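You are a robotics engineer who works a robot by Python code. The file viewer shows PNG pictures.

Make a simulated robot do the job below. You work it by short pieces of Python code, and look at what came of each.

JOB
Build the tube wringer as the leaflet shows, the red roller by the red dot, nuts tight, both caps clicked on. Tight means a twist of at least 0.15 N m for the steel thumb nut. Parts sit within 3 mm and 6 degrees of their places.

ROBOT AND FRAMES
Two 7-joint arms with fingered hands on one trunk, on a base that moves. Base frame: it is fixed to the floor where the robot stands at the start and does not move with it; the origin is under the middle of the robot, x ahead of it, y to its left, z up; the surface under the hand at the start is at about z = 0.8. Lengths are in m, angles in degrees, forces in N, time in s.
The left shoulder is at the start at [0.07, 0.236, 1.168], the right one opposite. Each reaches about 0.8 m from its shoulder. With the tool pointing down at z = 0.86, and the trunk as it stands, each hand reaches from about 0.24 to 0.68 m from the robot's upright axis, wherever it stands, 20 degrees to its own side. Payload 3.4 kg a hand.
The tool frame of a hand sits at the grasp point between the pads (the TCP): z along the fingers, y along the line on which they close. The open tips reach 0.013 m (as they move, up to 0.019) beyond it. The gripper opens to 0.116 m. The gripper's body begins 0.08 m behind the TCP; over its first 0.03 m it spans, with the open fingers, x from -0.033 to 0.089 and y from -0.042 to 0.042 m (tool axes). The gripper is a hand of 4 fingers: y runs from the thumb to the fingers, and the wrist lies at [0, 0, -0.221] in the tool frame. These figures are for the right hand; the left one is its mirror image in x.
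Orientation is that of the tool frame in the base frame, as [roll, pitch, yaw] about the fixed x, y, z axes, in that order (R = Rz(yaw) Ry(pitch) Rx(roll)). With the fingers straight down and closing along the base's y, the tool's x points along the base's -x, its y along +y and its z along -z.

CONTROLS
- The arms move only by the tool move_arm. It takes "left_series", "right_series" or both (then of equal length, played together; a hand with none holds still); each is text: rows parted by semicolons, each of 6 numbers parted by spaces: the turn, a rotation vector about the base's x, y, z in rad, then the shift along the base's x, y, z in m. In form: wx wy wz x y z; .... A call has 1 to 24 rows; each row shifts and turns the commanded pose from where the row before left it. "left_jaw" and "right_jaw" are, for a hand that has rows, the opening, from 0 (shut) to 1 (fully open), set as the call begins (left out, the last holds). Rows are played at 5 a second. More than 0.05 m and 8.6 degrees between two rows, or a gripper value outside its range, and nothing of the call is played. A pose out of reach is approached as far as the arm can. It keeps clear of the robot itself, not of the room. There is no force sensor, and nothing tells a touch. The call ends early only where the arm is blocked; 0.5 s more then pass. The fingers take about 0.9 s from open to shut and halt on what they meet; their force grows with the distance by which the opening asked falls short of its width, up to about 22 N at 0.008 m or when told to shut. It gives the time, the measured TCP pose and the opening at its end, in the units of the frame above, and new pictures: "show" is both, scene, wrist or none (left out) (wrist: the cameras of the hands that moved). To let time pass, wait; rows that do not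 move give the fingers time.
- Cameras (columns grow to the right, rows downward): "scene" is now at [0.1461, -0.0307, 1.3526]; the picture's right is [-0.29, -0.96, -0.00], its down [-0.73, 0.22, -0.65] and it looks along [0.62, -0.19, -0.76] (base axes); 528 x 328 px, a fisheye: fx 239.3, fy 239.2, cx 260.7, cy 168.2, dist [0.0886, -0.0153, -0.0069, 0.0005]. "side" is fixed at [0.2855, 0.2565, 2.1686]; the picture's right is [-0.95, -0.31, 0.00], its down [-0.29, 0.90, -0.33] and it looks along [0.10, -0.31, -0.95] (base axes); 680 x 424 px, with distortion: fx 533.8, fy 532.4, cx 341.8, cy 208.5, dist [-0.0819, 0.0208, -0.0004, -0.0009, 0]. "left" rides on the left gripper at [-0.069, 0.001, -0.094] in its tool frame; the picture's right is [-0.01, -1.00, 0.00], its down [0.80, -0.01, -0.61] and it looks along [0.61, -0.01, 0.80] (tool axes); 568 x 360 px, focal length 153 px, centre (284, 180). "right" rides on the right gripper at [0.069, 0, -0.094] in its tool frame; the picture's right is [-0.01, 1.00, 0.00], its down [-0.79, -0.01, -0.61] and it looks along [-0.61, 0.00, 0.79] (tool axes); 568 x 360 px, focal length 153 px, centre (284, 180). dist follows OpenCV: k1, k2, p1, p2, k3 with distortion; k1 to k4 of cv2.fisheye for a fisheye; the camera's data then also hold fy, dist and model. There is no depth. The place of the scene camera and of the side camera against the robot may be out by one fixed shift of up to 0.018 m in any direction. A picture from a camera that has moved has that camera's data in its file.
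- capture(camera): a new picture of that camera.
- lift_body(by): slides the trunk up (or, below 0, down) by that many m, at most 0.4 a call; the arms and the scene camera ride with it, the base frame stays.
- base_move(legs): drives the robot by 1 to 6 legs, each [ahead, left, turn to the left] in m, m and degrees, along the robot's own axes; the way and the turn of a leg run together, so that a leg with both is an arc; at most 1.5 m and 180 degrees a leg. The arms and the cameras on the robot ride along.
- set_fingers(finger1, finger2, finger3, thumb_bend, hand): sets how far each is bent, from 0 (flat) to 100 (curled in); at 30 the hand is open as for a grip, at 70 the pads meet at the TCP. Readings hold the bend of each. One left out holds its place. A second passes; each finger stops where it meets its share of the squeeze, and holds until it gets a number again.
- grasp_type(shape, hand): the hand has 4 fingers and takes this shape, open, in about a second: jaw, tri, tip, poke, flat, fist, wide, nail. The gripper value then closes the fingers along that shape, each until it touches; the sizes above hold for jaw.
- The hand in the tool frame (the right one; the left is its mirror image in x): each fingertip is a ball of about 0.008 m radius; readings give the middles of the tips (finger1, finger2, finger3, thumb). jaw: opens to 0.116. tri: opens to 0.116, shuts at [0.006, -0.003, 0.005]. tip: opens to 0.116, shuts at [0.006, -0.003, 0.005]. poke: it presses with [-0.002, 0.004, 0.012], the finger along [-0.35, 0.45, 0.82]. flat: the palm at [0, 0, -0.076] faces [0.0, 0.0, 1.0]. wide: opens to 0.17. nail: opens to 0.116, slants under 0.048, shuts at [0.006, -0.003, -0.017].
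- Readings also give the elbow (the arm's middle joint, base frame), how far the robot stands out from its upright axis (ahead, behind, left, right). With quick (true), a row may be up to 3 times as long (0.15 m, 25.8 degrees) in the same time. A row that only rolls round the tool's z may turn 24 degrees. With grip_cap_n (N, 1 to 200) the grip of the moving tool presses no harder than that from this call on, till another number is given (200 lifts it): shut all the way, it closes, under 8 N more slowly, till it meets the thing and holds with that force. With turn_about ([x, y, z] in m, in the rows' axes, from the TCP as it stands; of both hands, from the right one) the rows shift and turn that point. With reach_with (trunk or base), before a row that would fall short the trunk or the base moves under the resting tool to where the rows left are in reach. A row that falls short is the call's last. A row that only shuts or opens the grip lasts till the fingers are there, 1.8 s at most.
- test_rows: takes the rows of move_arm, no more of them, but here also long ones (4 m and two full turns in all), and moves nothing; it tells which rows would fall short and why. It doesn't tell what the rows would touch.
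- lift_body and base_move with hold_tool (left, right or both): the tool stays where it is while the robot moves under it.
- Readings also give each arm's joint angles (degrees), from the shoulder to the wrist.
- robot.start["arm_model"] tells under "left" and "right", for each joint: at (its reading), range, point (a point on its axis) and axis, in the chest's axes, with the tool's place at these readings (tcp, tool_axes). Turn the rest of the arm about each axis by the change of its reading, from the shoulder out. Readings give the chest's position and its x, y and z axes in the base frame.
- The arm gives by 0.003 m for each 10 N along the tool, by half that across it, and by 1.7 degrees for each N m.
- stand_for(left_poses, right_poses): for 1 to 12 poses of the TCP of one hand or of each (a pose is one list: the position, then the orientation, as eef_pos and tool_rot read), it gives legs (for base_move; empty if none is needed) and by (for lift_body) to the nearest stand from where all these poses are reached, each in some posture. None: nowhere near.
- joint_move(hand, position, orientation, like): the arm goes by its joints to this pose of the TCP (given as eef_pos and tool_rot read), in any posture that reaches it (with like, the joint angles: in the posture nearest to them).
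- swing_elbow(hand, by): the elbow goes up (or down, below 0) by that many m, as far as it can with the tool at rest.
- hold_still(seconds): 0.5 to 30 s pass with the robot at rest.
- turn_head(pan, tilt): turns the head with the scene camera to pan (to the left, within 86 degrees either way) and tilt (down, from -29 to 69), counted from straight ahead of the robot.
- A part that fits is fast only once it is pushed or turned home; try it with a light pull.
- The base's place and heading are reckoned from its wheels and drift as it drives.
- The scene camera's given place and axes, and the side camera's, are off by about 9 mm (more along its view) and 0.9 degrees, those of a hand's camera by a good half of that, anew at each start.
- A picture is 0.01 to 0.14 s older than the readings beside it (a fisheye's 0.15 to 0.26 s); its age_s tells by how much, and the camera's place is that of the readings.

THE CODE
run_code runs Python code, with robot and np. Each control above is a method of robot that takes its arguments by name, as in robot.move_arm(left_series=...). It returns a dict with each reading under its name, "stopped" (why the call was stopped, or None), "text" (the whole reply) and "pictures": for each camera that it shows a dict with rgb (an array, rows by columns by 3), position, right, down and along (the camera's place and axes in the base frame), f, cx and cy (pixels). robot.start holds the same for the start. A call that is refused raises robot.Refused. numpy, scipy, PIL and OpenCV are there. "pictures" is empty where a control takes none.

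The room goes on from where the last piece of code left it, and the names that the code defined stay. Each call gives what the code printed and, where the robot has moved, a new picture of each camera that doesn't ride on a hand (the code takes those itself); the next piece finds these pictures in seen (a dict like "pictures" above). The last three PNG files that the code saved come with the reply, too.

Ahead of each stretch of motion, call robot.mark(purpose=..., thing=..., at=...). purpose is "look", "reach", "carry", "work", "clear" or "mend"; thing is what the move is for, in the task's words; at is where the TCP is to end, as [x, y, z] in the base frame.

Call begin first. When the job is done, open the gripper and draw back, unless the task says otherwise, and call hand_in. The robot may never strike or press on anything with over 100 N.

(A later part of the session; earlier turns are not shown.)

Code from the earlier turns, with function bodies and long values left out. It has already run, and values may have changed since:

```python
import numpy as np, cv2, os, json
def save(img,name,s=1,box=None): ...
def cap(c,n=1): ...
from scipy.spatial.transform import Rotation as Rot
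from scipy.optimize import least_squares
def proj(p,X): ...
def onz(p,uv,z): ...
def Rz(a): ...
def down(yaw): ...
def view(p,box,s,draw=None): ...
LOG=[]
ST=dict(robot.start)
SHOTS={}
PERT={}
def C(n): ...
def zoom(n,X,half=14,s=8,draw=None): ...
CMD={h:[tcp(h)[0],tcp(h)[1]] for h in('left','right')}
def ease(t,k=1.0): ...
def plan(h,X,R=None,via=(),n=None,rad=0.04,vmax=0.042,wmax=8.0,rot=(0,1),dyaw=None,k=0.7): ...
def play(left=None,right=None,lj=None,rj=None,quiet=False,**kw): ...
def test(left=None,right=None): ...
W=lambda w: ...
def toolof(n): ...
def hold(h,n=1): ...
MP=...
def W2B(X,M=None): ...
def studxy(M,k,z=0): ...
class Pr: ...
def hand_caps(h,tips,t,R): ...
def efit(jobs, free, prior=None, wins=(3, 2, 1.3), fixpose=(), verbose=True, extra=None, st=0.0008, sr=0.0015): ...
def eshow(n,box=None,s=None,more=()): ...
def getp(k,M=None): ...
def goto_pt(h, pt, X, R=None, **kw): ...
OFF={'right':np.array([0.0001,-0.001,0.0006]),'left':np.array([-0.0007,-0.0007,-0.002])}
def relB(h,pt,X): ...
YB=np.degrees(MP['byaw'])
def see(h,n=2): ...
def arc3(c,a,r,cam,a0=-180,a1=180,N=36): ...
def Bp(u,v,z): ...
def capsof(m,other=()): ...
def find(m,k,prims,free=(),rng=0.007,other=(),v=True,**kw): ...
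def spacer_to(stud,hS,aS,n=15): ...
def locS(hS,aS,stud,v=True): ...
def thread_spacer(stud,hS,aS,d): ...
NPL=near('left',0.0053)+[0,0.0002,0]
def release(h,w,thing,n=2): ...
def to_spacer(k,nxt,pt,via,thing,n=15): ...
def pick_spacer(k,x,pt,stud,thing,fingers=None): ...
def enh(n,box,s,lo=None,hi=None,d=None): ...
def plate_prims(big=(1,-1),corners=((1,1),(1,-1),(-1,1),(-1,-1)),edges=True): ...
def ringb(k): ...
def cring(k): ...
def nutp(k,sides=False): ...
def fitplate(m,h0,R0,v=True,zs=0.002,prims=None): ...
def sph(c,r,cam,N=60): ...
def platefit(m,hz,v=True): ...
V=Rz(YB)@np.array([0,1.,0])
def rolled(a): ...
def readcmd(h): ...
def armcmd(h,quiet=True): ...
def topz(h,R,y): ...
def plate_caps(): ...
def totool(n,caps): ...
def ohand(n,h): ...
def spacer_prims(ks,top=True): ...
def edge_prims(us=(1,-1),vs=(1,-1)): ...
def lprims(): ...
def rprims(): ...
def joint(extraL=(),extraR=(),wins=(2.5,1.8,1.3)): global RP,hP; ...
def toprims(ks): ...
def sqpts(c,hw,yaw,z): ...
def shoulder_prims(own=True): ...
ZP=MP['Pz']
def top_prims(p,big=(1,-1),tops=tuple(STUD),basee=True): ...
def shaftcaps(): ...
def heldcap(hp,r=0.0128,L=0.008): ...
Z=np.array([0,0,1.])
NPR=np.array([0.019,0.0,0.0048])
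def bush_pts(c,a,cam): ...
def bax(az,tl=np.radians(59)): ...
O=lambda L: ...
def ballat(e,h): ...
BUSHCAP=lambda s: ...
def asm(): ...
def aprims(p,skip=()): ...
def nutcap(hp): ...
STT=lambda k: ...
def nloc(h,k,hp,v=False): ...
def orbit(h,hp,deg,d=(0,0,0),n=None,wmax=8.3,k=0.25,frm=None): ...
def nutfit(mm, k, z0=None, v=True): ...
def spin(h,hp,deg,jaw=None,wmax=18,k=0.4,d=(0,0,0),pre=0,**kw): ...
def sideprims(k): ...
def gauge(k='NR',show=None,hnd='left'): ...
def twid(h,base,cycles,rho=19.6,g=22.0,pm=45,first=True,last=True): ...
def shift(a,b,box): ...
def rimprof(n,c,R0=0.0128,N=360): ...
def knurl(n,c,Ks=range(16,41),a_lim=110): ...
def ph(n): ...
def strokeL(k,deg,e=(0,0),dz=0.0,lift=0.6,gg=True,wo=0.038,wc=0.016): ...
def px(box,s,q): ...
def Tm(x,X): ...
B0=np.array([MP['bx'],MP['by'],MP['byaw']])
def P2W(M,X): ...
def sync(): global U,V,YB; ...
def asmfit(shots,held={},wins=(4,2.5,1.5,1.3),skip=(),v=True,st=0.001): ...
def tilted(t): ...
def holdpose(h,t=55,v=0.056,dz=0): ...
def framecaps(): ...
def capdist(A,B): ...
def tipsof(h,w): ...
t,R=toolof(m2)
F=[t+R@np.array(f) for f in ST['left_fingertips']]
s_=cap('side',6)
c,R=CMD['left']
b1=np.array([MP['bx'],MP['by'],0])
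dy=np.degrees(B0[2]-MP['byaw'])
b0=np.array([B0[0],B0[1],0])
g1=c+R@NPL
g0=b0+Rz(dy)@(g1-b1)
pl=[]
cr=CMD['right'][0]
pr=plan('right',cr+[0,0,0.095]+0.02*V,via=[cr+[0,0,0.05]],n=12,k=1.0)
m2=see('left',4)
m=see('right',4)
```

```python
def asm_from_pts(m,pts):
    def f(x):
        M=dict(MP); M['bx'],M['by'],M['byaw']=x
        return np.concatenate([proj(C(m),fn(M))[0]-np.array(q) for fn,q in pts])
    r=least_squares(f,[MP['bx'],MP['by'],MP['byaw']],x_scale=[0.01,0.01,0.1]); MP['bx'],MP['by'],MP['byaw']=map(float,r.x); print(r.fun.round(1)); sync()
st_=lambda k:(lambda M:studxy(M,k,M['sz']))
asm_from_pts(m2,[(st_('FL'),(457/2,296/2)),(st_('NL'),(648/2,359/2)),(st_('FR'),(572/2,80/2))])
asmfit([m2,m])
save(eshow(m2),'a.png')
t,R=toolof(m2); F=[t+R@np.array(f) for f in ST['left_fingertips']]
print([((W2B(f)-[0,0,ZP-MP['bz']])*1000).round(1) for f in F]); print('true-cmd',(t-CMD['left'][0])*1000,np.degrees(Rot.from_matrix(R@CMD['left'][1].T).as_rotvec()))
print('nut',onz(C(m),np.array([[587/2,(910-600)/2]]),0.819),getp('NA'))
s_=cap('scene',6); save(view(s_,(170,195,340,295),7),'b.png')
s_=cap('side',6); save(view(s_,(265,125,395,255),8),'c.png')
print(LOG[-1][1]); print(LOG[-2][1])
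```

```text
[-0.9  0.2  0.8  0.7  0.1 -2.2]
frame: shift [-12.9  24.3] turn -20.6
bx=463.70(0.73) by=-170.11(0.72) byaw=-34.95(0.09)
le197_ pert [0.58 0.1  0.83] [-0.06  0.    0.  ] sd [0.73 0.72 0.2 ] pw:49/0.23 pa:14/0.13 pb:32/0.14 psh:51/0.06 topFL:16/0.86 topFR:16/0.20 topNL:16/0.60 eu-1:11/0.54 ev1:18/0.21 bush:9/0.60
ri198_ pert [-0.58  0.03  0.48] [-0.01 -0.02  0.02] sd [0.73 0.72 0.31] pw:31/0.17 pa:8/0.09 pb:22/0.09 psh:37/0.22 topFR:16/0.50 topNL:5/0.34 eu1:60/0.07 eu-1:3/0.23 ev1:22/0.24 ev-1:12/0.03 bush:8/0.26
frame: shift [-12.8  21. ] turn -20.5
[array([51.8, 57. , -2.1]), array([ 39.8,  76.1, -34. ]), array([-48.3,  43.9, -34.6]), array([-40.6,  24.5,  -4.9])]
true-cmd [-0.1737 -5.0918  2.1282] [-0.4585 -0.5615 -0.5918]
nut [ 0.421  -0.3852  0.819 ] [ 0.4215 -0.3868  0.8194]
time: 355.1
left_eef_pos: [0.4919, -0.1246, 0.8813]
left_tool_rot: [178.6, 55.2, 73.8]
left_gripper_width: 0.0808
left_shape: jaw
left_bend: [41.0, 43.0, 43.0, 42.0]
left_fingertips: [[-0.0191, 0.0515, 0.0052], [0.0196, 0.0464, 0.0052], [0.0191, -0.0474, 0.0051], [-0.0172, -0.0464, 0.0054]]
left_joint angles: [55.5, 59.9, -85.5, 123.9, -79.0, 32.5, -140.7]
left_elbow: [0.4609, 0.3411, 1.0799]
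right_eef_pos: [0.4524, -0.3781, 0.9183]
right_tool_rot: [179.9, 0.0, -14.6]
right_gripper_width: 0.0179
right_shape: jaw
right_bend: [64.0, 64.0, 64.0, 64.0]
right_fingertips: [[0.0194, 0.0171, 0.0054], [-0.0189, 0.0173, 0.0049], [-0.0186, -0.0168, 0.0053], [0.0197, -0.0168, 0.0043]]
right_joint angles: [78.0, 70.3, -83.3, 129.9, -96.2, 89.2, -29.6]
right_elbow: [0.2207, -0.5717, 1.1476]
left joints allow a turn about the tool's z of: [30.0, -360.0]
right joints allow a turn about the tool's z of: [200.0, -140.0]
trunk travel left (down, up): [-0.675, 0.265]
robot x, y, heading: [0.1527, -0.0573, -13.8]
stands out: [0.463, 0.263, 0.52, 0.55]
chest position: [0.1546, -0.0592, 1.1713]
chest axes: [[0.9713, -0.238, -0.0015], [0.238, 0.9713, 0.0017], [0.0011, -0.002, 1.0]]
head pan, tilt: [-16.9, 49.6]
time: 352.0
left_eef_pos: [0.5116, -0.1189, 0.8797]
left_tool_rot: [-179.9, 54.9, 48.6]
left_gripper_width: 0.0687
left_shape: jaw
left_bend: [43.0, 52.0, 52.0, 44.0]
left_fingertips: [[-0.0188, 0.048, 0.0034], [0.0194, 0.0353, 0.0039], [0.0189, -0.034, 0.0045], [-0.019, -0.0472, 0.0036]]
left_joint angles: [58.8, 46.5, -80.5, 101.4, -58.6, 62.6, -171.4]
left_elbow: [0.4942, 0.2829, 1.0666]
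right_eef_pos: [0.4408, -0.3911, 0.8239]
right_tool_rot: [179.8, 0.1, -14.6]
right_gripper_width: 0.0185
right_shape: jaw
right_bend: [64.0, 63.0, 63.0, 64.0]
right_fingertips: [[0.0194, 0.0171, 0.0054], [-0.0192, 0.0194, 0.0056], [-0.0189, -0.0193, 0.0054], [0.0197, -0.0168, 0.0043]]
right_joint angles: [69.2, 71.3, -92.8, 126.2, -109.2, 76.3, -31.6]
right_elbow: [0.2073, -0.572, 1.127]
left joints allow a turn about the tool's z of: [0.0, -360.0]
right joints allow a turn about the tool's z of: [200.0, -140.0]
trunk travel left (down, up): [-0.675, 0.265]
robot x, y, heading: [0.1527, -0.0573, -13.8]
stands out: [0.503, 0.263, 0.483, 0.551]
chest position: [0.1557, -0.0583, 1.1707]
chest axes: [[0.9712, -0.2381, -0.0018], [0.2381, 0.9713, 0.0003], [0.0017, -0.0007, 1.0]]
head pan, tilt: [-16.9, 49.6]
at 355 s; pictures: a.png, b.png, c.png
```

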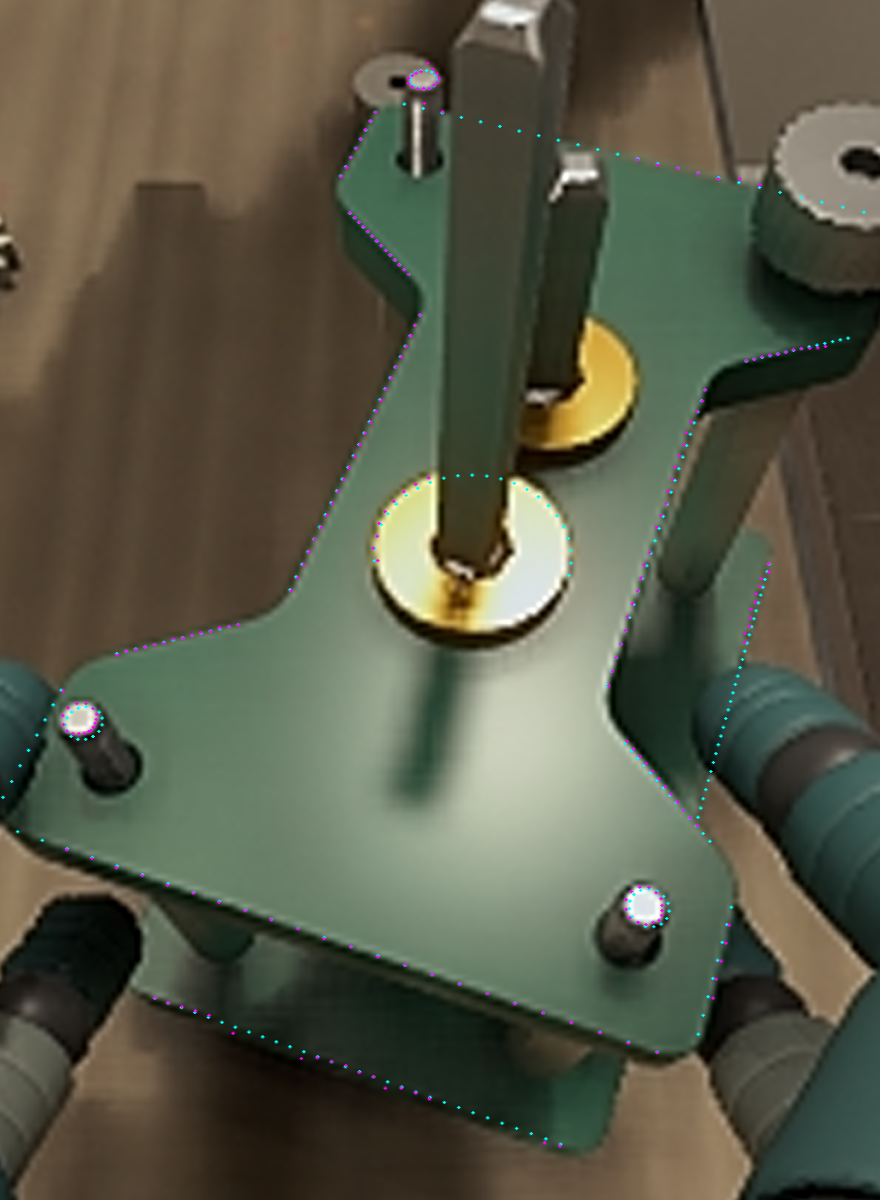

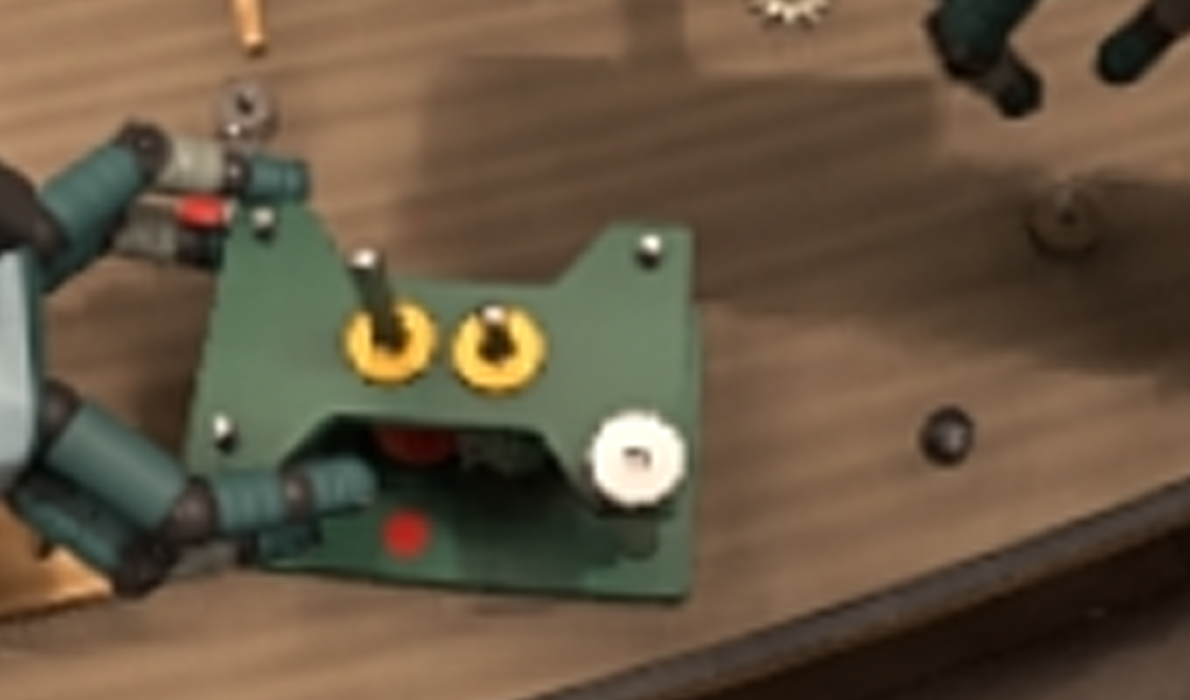

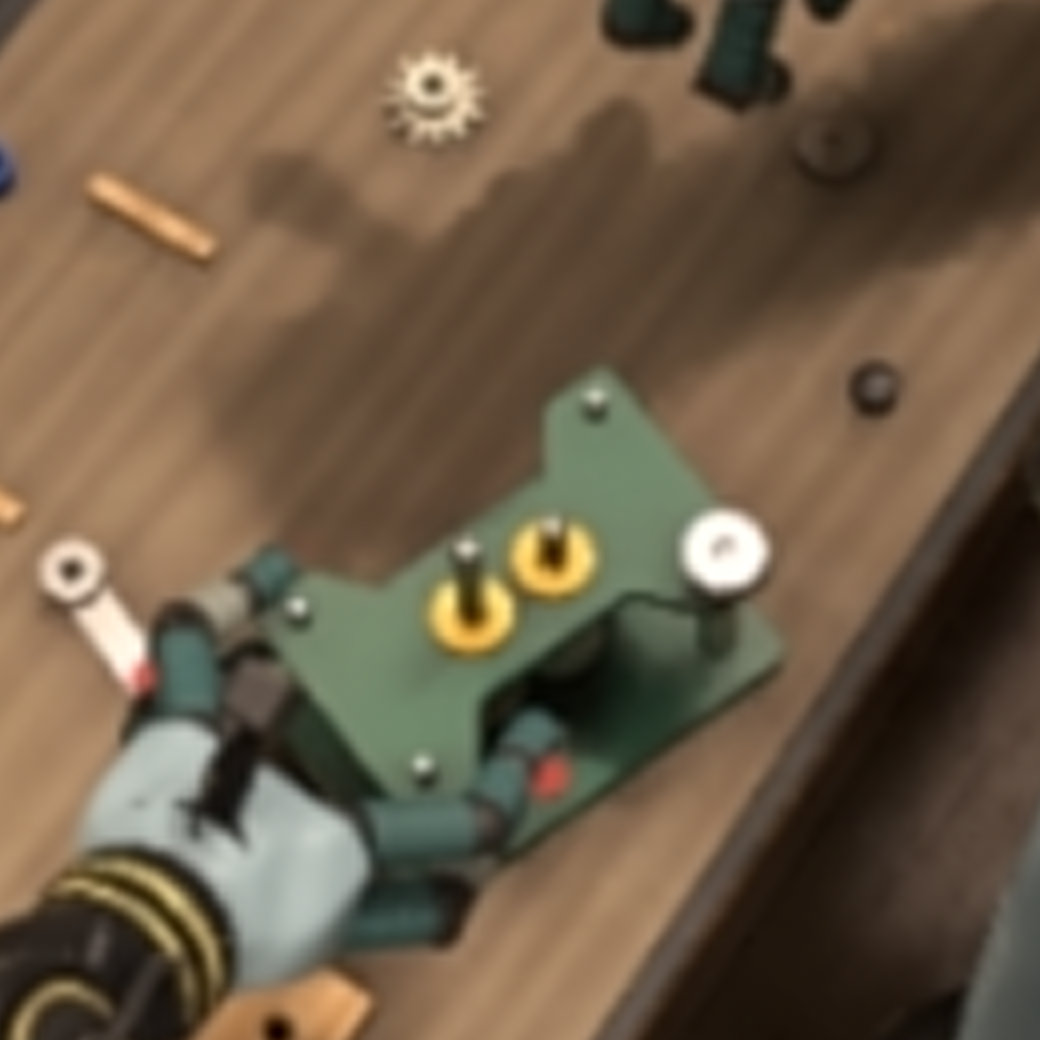

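```python
import ast
def rd(t,k):
    for l in t.split('\n'):
        if l.startswith(k+':'): return ast.literal_eval(l.split(': ',1)[1])
for i,(a,t) in enumerate(LOG):
    if rd(t,'time')<150 or rd(t,'time')>275: continue
    s='%d t=%.1f '%(i,rd(t,'time'))+' '.join('%s=%s'%(k[:7],round(v*116,1) if 'jaw' in k else (len(v.split(';')) if isinstance(v,str) else v)) for k,v in a.items())
    for h in('left','right'):
        if h+'_series' in a: s+=' | %s z=%.4f y=%s z=%s'%(h[0],rd(t,h+'_eef_pos')[2],[round(f[1]*1000,1) for f in rd(t,h+'_fingertips')],[round(f[2]*1000,1) for f in rd(t,h+'_fingertips')])
    print(s)
```

```text
68 t=150.5 left_se=6 right_s=6 right_j=34.0 | l z=0.8239 y=[25.8, 26.0, -26.2, -26.1] z=[5.0, 5.4, 4.4, 4.2] | r z=0.8239 y=[26.8, 26.6, -26.1, -25.9] z=[3.9, 4.8, 3.9, 2.9]
69 t=152.3 right_s=5 | r z=0.8506 y=[24.2, 25.2, -25.0, -25.3] z=[3.8, 5.1, 4.9, 5.2]
70 t=155.1 left_se=8 right_s=8 right_j=52.0 | l z=0.8245 y=[25.8, 26.0, -26.2, -26.1] z=[5.0, 5.4, 4.4, 4.2] | r z=0.8228 y=[33.6, 33.3, -34.6, -32.5] z=[4.8, 5.2, 5.1, 5.0]
71 t=156.6 left_se=5 right_s=5 left_ja=19.0 right_j=40.0 | l z=0.8251 y=[18.1, 7.3, -5.8, -17.6] z=[4.1, 0.7, 0.9, 3.9] | r z=0.8235 y=[27.7, 28.4, -27.8, -28.0] z=[4.2, 4.1, 3.8, 3.6]
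72 t=158.3 right_s=5 | r z=0.8344 y=[26.8, 27.8, -26.7, -28.2] z=[4.7, 5.0, 5.1, 4.8]
73 t=161.4 right_s=4 right_j=48.0 | r z=0.8336 y=[28.6, 28.0, -28.7, -29.4] z=[-13.5, -14.1, -12.9, -12.2]
74 t=162.9 right_s=4 right_j=52.0 | r z=0.8268 y=[32.3, 31.7, -31.7, -32.3] z=[-10.9, -10.3, -11.4, -10.8]
75 t=164.4 right_s=6 | r z=0.8067 y=[32.3, 31.7, -31.7, -31.5] z=[-10.9, -10.3, -11.4, -10.3]
76 t=165.9 right_s=5 right_j=0.0 | r z=0.8065 y=[22.9, 23.5, -22.7, -23.2] z=[-16.9, -16.9, -16.9, -16.9]
77 t=168.8 right_s=11 right_j=49.0 | r z=0.8049 y=[30.2, 30.3, -28.9, -28.8] z=[-13.3, -13.1, -12.8, -12.9]
78 t=171.6 right_s=12 | r z=0.8049 y=[29.8, 30.3, -30.2, -29.7] z=[-11.8, -13.1, -12.9, -12.8]
79 t=172.7 right_s=4 | r z=0.8170 y=[29.8, 29.6, -30.4, -30.4] z=[-11.8, -13.2, -11.4, -12.4]
80 t=175.5 right_s=6 right_j=50.0 | r z=0.8171 y=[25.0, 24.7, -35.2, -33.8] z=[3.0, 2.4, 2.5, 2.9]
81 t=177.1 right_s=5 right_j=40.0 | r z=0.8204 y=[24.8, 23.4, -30.3, -30.4] z=[4.2, 5.0, 4.3, 2.4]
82 t=178.6 right_s=5 | r z=0.8295 y=[24.4, 23.4, -30.9, -31.1] z=[4.6, 5.0, 3.9, 4.0]
83 t=181.2 right_s=10 | r z=0.8494 y=[23.0, 23.2, -30.8, -31.1] z=[4.0, 5.0, 4.5, 4.0]
84 t=182.5 left_se=4 | l z=0.8587 y=[17.8, 14.9, -14.7, -18.4] z=[4.7, 4.6, 4.1, 4.9]
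85 t=186.1 left_se=14 right_s=14 | l z=0.9843 y=[17.8, 14.9, -14.7, -18.4] z=[4.7, 4.6, 4.1, 4.9] | r z=0.9765 y=[24.5, 23.2, -31.1, -31.1] z=[4.4, 5.0, 3.9, 4.0]
86 t=188.2 right_s=8 | r z=0.9226 y=[24.5, 23.2, -31.1, -31.1] z=[4.4, 5.0, 3.9, 4.0]
87 t=189.9 right_s=6 | r z=0.9116 y=[24.5, 23.2, -31.1, -31.1] z=[4.4, 5.0, 3.9, 4.0]
88 t=191.2 right_s=5 | r z=0.8996 y=[24.5, 23.2, -31.1, -31.1] z=[4.4, 5.0, 3.9, 4.0]
89 t=192.3 right_s=2 right_j=58.0 | r z=0.8966 y=[36.8, 37.0, -37.0, -37.1] z=[4.9, 5.0, 5.2, 5.3]
90 t=197.5 left_se=20 right_s=20 | l z=0.9496 y=[17.8, 14.9, -14.7, -18.4] z=[4.7, 4.6, 4.1, 4.9] | r z=0.8524 y=[36.8, 37.0, -37.0, -37.1] z=[4.9, 5.0, 5.2, 5.3]
91 t=199.1 left_se=6 right_s=6 right_j=36.0 | l z=0.9466 y=[17.8, 14.9, -14.7, -18.4] z=[4.7, 4.6, 4.1, 4.9] | r z=0.8260 y=[25.7, 26.6, -26.2, -26.3] z=[3.6, 3.5, 4.0, 5.9]
92 t=201.3 left_se=8 right_s=8 right_j=19.0 | l z=0.9280 y=[17.8, 14.9, -14.7, -18.4] z=[4.7, 4.6, 4.1, 4.9] | r z=0.8281 y=[14.3, 14.8, -14.1, -14.1] z=[4.7, 4.2, 3.4, 4.0]
93 t=202.7 left_se=4 right_s=4 right_j=36.0 | l z=0.9133 y=[17.8, 14.9, -14.7, -18.4] z=[4.7, 4.6, 4.1, 4.9] | r z=0.8285 y=[26.9, 26.0, -26.3, -26.5] z=[5.0, 5.4, 3.6, 4.5]
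94 t=205.2 left_se=10 right_s=10 | l z=0.9109 y=[17.8, 14.9, -14.7, -18.4] z=[4.7, 4.6, 4.1, 4.9] | r z=0.8374 y=[26.9, 26.0, -26.3, -26.5] z=[5.0, 5.4, 3.6, 4.5]
95 t=206.8 left_se=5 right_s=5 left_ja=34.0 | l z=0.9112 y=[25.7, 24.6, -24.7, -25.8] z=[4.9, 3.3, 3.6, 5.2] | r z=0.8263 y=[26.9, 26.0, -26.3, -26.5] z=[5.0, 5.4, 3.6, 4.5]
96 t=208.5 left_se=5 right_s=5 | l z=0.9808 y=[25.7, 24.7, -24.7, -25.8] z=[4.9, 4.4, 5.5, 5.2] | r z=0.8239 y=[26.9, 26.0, -26.3, -26.5] z=[5.0, 5.4, 3.6, 4.5]
97 t=211.6 grip_ca=7 left_se=13 right_s=13 right_j=19.0 | l z=0.8528 y=[25.7, 24.7, -24.7, -25.8] z=[4.9, 4.4, 5.5, 5.2] | r z=0.8238 y=[19.0, 12.5, -12.0, -16.6] z=[5.3, 3.2, 2.7, 4.3]
98 t=216.4 left_se=16 right_s=16 | l z=0.8255 y=[25.7, 24.7, -24.7, -25.8] z=[4.9, 4.4, 5.5, 5.2] | r z=0.9783 y=[19.0, 11.4, -12.0, -16.3] z=[5.3, 2.8, 2.7, 5.3]
99 t=218.4 left_se=7 right_s=7 | l z=0.8220 y=[25.1, 24.7, -24.7, -25.8] z=[5.1, 4.4, 5.5, 5.2] | r z=0.9565 y=[19.0, 15.1, -15.4, -17.7] z=[5.3, 2.2, 2.4, 5.6]
100 t=220.5 left_se=7 right_s=7 left_ja=19.0 | l z=0.8218 y=[17.9, 11.8, -13.2, -17.6] z=[3.5, 3.0, 2.6, 4.0] | r z=0.9136 y=[19.0, 13.5, -13.8, -16.7] z=[5.3, 2.9, 3.0, 4.5]
101 t=221.7 left_se=3 right_s=3 | l z=0.8329 y=[19.5, 13.5, -14.3, -17.6] z=[5.0, 2.2, 3.4, 4.0] | r z=0.9115 y=[18.0, 9.1, -8.4, -17.2] z=[3.8, 1.8, 2.1, 4.5]
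102 t=223.4 right_s=2 right_j=34.0 | r z=0.9108 y=[24.6, 22.5, -22.0, -25.1] z=[5.0, 4.1, 4.3, 3.8]
103 t=229.1 left_se=22 right_s=22 | l z=0.9276 y=[19.5, 13.5, -13.8, -18.5] z=[5.0, 2.2, 4.1, 3.7] | r z=0.8601 y=[24.6, 25.7, -25.3, -25.1] z=[5.0, 5.9, 5.1, 3.8]
104 t=230.9 left_se=7 right_s=7 | l z=0.9219 y=[19.5, 13.5, -13.8, -18.5] z=[5.0, 2.2, 4.1, 3.7] | r z=0.8252 y=[24.6, 25.7, -25.3, -25.1] z=[5.0, 5.9, 5.1, 3.8]
105 t=232.6 left_se=6 right_s=6 | l z=0.9186 y=[19.5, 13.5, -13.8, -18.5] z=[5.0, 2.2, 4.1, 3.7] | r z=0.8246 y=[24.6, 25.7, -25.3, -25.1] z=[5.0, 5.9, 5.1, 3.8]
106 t=233.9 left_se=4 right_s=4 right_j=19.0 | l z=0.9159 y=[20.1, 15.2, -15.2, -17.8] z=[5.7, 4.5, 4.7, 5.2] | r z=0.8245 y=[14.3, 19.5, -19.5, -15.8] z=[3.6, 5.2, 4.5, 3.8]
107 t=237.2 grip_ca=200 left_se=13 left_ja=16.0 | l z=0.9163 y=[17.5, 7.3, -7.7, -17.7] z=[4.3, 0.7, 0.5, 4.0]
108 t=241.5 left_se=19 | l z=0.9138 y=[17.5, 7.3, -7.3, -18.5] z=[4.3, 0.7, 1.3, 4.5]
109 t=246.3 quick=True left_se=18 left_ja=34.0 | l z=0.9125 y=[24.1, 25.6, -23.5, -24.3] z=[5.0, 5.1, 3.0, 3.5]
110 t=251.5 quick=True left_se=23 right_s=23 left_ja=16.0 | l z=0.9124 y=[18.1, 5.3, -7.9, -18.4] z=[4.6, 1.4, 1.2, 4.0] | r z=0.8672 y=[17.1, 17.7, -16.5, -17.1] z=[4.2, 4.7, 5.4, 5.1]
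111 t=256.3 quick=True left_se=17 left_ja=38.0 | l z=0.9125 y=[26.4, 26.4, -26.3, -26.9] z=[4.8, 3.8, 5.4, 5.2]
112 t=261.5 quick=True left_se=20 left_ja=16.0 | l z=0.9125 y=[17.1, 7.2, -6.0, -18.4] z=[4.8, 1.0, 1.4, 3.5]
113 t=264.8 quick=True left_se=10 left_ja=34.0 | l z=0.9130 y=[26.3, 24.4, -23.8, -25.3] z=[4.7, 3.7, 3.2, 3.8]
114 t=270.1 left_se=24 left_ja=28.0 | l z=0.9148 y=[22.0, 21.9, -21.6, -22.4] z=[4.5, 5.2, 3.9, 3.9]
115 t=271.2 left_se=4 | l z=0.9127 y=[23.4, 21.9, -21.6, -22.4] z=[3.5, 5.2, 3.9, 3.9]
116 t=272.8 left_se=5 | l z=0.9131 y=[22.4, 21.9, -21.6, -22.4] z=[3.9, 5.2, 3.9, 3.9]
at 355 s; pictures: none, as the robot has not moved
```

```python
def nutprims(k,bot=True):
    def c_(M,dz=0): return np.r_[studxy(M,k)[:2]+[M['nox'],M['noy']],ZP+M['nt']-dz]
    o=[Pr('ntop',lambda M,c:arc3(c_(M),Z,0.0128,c,-100,100,30),own=True),Pr('nhole',lambda M,c:arc3(c_(M),Z,0.0031,c,N=16),'Y',own=True,sig=0.7),Pr('ntopn',lambda M,c:arc3(c_(M),Z,0.0127,c,110,250,20),own=True,sig=2)]
    if bot: o.append(Pr('nbot',lambda M,c:arc3(c_(M,M['nh']),Z,0.0128,c,115,245,24),own=True))
    return o
MP.update(nox=0.,noy=0.,nt=0.0125,nh=0.010)
efit({m2:(nutprims('NR'),(),shaftcaps()),m:(nutprims('NR')[:2],(),shaftcaps())},['nt','nh','nox','noy'],prior=dict(nox=0.0003,noy=0.0003),fixpose=[m2,m])
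save(eshow(m2,box=(330,30,390,90)),'a.png'); save(eshow(m),'b.png')
print(np.round(armcmd('left')-CMD['left'][0],4),np.round(armcmd('right')-CMD['right'][0],4))
```

```text
nt=12.77(0.07) nh=8.62(0.11) nox=0.29(0.11) noy=0.10(0.10)
le197_  ntop:29/0.18 nhole:16/0.32 ntopn:20/0.33 nbot:23/0.12
ri198_  ntop:21/0.12 nhole:16/0.09
[-0.0001 -0.0016 -0.    ] [-0.      0.0001  0.001 ]
at 355 s; pictures: scene, side, a.png, b.png
```

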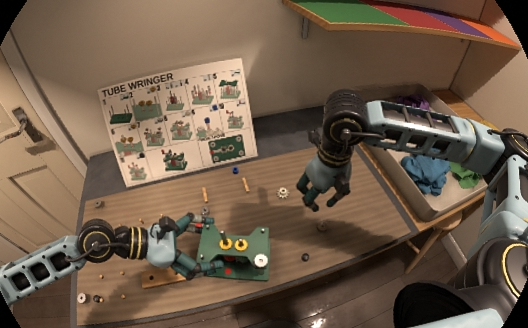

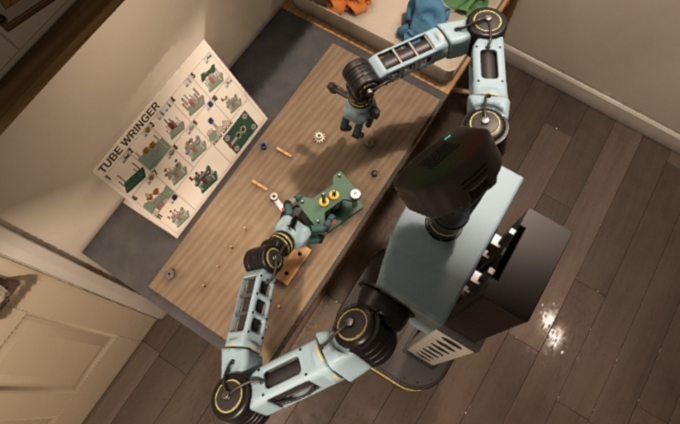

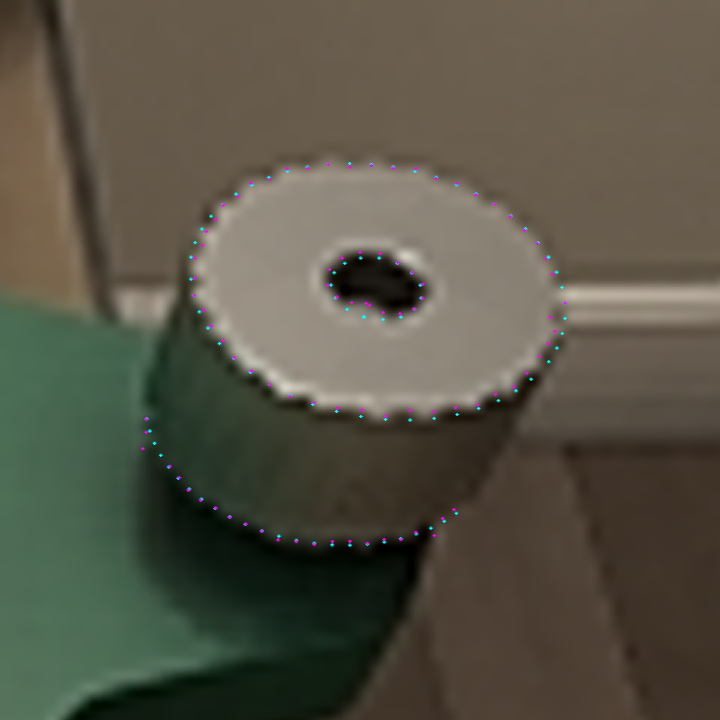

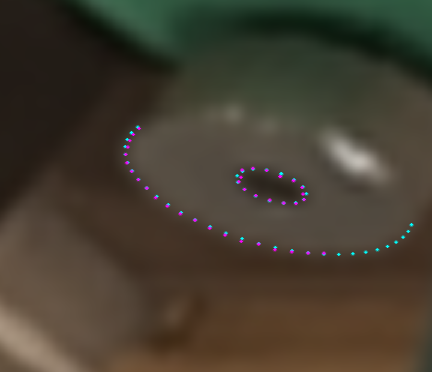

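```python
def platecaps():
    o=[]; z=ZP-0.004
    pts=[(0.040,0.0655),(0.040,0.047),(0.018,0.029),(0.018,-0.029),(0.040,-0.047),(0.040,-0.0655)]
    P=pts+[(-a,b) for a,b in pts[::-1]]
    for i in range(len(P)): a,b=P[i],P[(i+1)%len(P)]; o.append((Bp(*a,z),Bp(*b,z),0.004,0.004))
    return o
def clear(h,pl,w,extra=(),caps=None): 
    cs=(framecaps()+platecaps() if caps is None else caps)+list(extra)
    return [round(capdist(hand_caps(h,tipsof(h,w),p,R),cs)*1000) for p,R in pl]
Xh,Rh=holdpose('left',v=0.061)
pl=plan('left',Xh,Rh,n=14,k=0.5,rot=(0.1,0.8))
print(clear('left',pl,0.114))
Rr=down(YB+248); Xr=np.r_[STT('NR')[:2],ZP+0.0128+0.012]-Rr@NPR
cr=CMD['right'][0]; pr=plan('right',Xr,Rr,via=[cr+[0,0.01,0.03],Xr+[0,0,0.025]],n=14,rad=0.02,rot=(0,0.85))
print(clear('right',pr,0.040)); test(left=pl,right=pr)
robot.mark(purpose='mend',thing='frame of the wringer: left hand at the plate, right hand at the threaded thumb nut',at=Xr.tolist())
play(left=pl,right=pr,lj=W(0.114),rj=W(0.040))
m2=see('left',4); m=see('right',4)
asmfit([m2,m]); 
for h,n in(('left',m2),('right',m)): OFF[h]=toolof(n)[0]-CMD[h][0]; print(h,(OFF[h]*1000).round(1))
print(relB('left',NPL,Bp(0,0.059,ZP-0.004)),relB('right',NPR,np.r_[STT('NR')[:2],ZP]))
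save(np.vstack([view(C(m2),(100,0,468,260),3),view(C(m),(100,40,468,300),3)]),'a.png')
```

```text
[6, 6, 7, 7, 7, 8, 8, 8, 8, 8, 9, 9, 10, 10]
[89, 90, 89, 76, 62, 47, 39, 40, 30, 27, 28, 26, 18, 13]
every row is in reach
left fingertips at the last pose, as now bent (base frame): [[0.54, -0.151, 0.893], [0.549, -0.131, 0.862], [0.472, -0.077, 0.862], [0.46, -0.094, 0.893]]
right fingertips at the last pose, as now bent (base frame): [[0.413, -0.213, 0.923], [0.381, -0.234, 0.923], [0.363, -0.206, 0.923], [0.395, -0.185, 0.923]]
["left joints allow a turn about the tool's z of: [10.0, -360.0]", "right joints allow a turn about the tool's z of: [210.0, -130.0]"]
left t=359.6 [ 0.5073 -0.1098  0.8814] yaw -124.6 err mm [ 0.1 -2.3  0.3] deg [0.1 0.  0.2] w 0.1133 q [58, 52, -81, 108, -60, 56, -167] chest z 1.168
right t=359.6 [ 0.3877 -0.2087  0.9275] yaw -147.1 err mm [0.1 0.4 0.3] deg [-0.1  0.4 -0.2] w 0.0394 q [81, 41, -88, 142, -96, 93, -36] chest z 1.168
bx=462.38(0.71) by=-169.47(0.71) byaw=-34.95(0.09)
le199_ pert [0.85 0.92 0.57] [-0.1   0.12 -0.05] sd [0.71 0.71 0.19] pw:46/0.21 pa:24/0.32 pb:36/0.23 psh:55/0.28 topFL:16/0.69 topFR:16/0.40 topNL:14/0.58 eu1:28/0.58 eu-1:29/0.43 ev1:29/0.08 bush:11/0.23
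ri200_ pert [-0.8  -0.95  0.03] [0.06 0.1  0.05] sd [0.71 0.71 0.22] pw:39/0.37 pa:8/0.21 pb:18/0.05 psh:28/0.45 topFR:16/0.14 eu1:25/0.13 eu-1:47/0.21 bush:5/1.03
frame: shift [-14.1  21.7] turn -20.6
left [-1.2 -2.3  0.1]
right [-1.6 -0.4 -0.7]
[ 1.882  -0.2935  0.1822] [ 0.3576 -1.0031 23.8819]
at 360 s; pictures: scene, side, a.png
```

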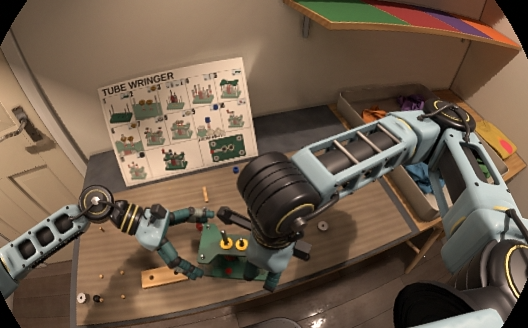

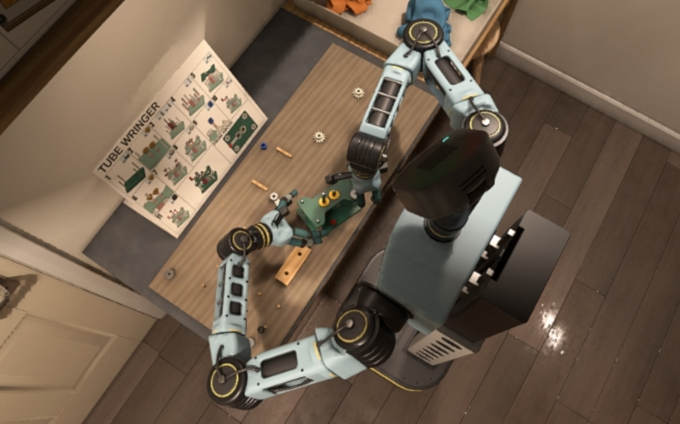

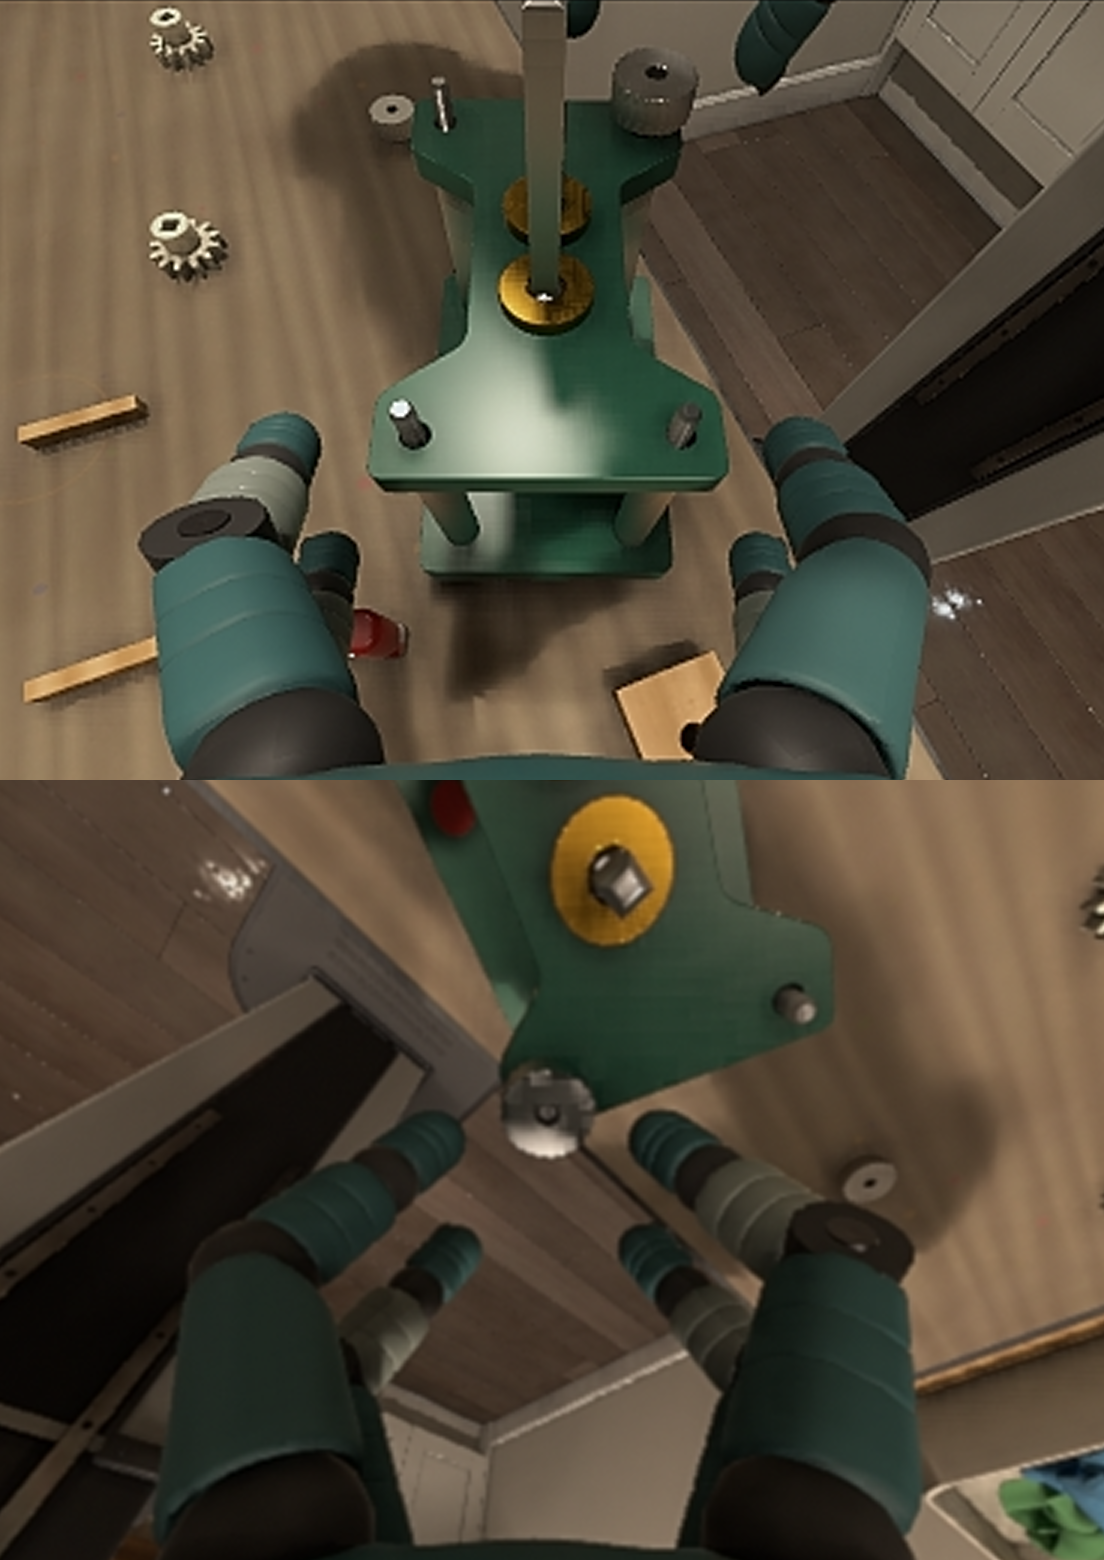

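```python
Xr=goto_pt('right',NPR,np.r_[STT('NR')[:2],ZP+0.0106]); Xl=goto_pt('left',NPL,Bp(0.0005,0.059,ZP-0.0042))
play(left=plan('left',Xl,n=4,k=0.5),right=plan('right',Xr,n=4,k=0.5),quiet=True)
def both(v=True,skip=(),held={}):
    global m,m2
    m2=see('left',3); m=see('right',3); asmfit([m2,m],wins=(3,2,1.3),v=v,skip=skip,held=held)
    for h,n in(('left',m2),('right',m)): OFF[h]=toolof(n)[0]-CMD[h][0]
    print('off',(OFF['left']*1000).round(1),(OFF['right']*1000).round(1))
both(False)
e=relB('right',NPR,np.r_[STT('NR')[:2],ZP]); print(relB('left',NPL,Bp(0,0.059,ZP-0.004)),e)
if np.abs(e[:2]).max()<2 and 9.5<e[2]<11.8:
    play(left=hold('left'),right=hold('right'),lj=W(0.076),rj=W(0.016),grip_cap_n=200)
    both(False); print(relB('left',NPL,Bp(0,0.059,ZP-0.004)),relB('right',NPR,np.r_[STT('NR')[:2],ZP]))
    print(ST['left_fingertips'],ST['right_fingertips'])
save(np.vstack([view(C(m2),(100,0,468,260),3),view(C(m),(100,40,468,300),3)]),'a.png')
```

```text
["left joints allow a turn about the tool's z of: [10.0, -360.0]", "right joints allow a turn about the tool's z of: [210.0, -130.0]"]
frame: shift [-13.4  22. ] turn -20.5
off [-0.3 -1.9  0.4] [-1.2 -0.6  0.3]
[0.561  0.1823 0.0643] [ 0.0316 -0.6517 11.6532]
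["left joints allow a turn about the tool's z of: [10.0, -360.0]", "right joints allow a turn about the tool's z of: [210.0, -130.0]"]
left t=362.7 [ 0.504  -0.1083  0.8804] yaw -125.1 err mm [-2.2 -1.8 -0.3] deg [ 0.1 -0.2  0. ] w 0.0718 q [58, 52, -81, 108, -60, 56, -167] chest z 1.1683
right t=362.7 [ 0.3874 -0.2072  0.9187] yaw -147.1 err mm [-0.5  0.9  4.8] deg [ 0.3 -0.3 -0.2] w 0.0183 q [80, 41, -89, 142, -99, 92, -36] chest z 1.1683
frame: shift [-12.6  22. ] turn -20.9
off [-1.4 -3.2  1. ] [0.5 2.2 5.4]
[-0.7601 -2.0254  0.5846] [-0.4277  1.9063 17.0482]
[[-0.019, 0.0489, 0.0042], [0.0193, 0.0387, 0.0055], [0.0185, -0.0382, 0.0059], [-0.0182, -0.0476, 0.0051]] [[0.0188, 0.0165, 0.0038], [-0.0184, 0.0154, 0.0043], [-0.0189, -0.0151, 0.0037], [0.0199, -0.0174, 0.0037]]
at 363 s; pictures: scene, side, a.png
```

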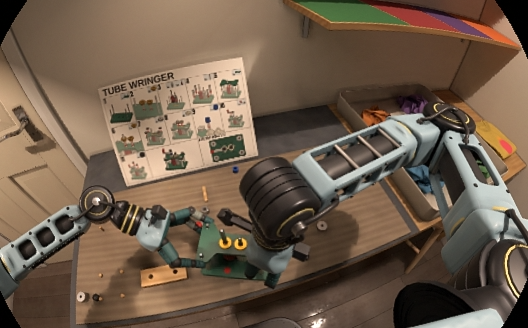

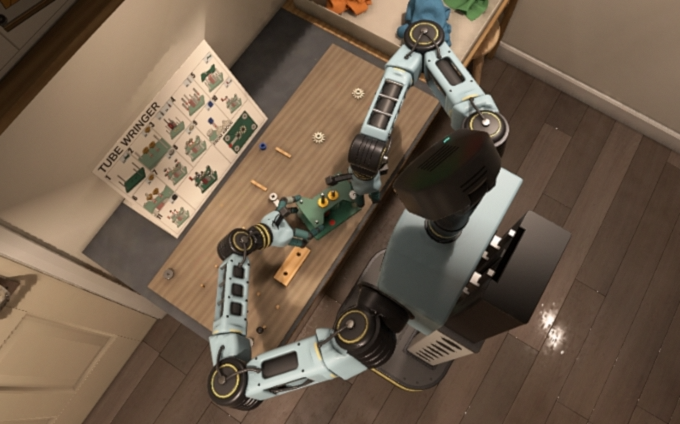

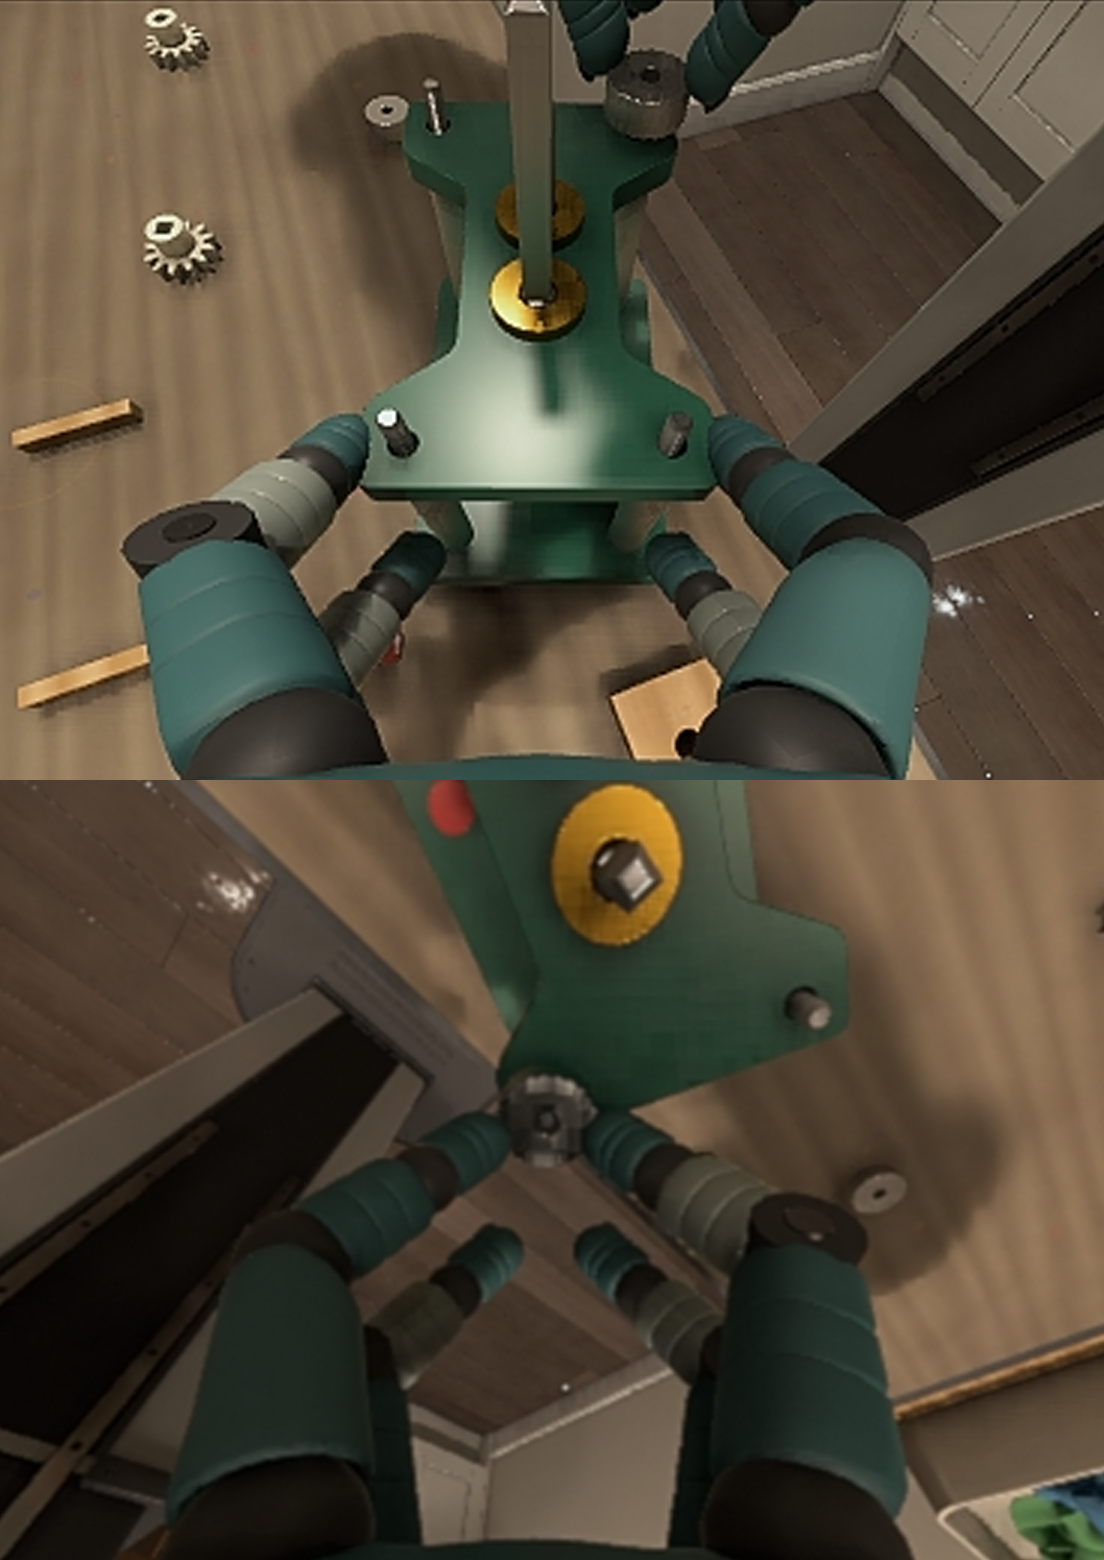

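```python
def balls(nsrc,p,r=0.008):
    h=SHOTS[nsrc]['cam']; t,R=toolof(nsrc); o=[]
    for f in SHOTS[nsrc]['st'][h+'_fingertips']:
        c=t+R@np.array(f); a=c-p['position']; a/=np.linalg.norm(a); e1=np.cross(a,Z); e1/=np.linalg.norm(e1); e2=np.cross(a,e1); th=np.linspace(0,6.283,24)
        o.append(np.vstack([c[None],c+r*(np.outer(np.cos(th),e1)+np.outer(np.sin(th),e2))]))
    return o
ks=[k for k in SHOTS][-4:]; print(ks)
m2b=see('left',10); PERT[m2b]=PERT[m2]+np.r_[toolof(m2)[0]-toolof(m2b)[0]-PERT[m2][:3]+PERT[m2b][:3],0,0,0]
T=[]
for a,b in((ks[0],ks[1]),(ks[2],ks[3])):
    p=dict(C(a)); p['rgb']=np.clip((p['rgb']/255.)**0.6*255,0,255).astype(np.uint8)
    B=balls(b,p); T.append(view(p,(270,0,370,52),12,[(B[0],(255,0,0)),(B[3],(255,255,0))]))
save(np.vstack(T),'a.png')
# the left fingers seen from the side by the right camera, earlier
T=[]
for a,b in(('ri174_','le173_'),('ri180_','le179_')):
    p=dict(C(a)); p['rgb']=np.clip((p['rgb']/255.)**0.6*255,0,255).astype(np.uint8)
    B=balls(b,p); T.append(view(p,(30,235,150,290),10,[(B[0],(255,0,0)),(B[3],(255,255,0))]))
save(np.vstack(T),'b.png')
```

```text
['le201_', 'ri202_', 'le203_', 'ri204_']
at 363 s; pictures: a.png, b.png
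```

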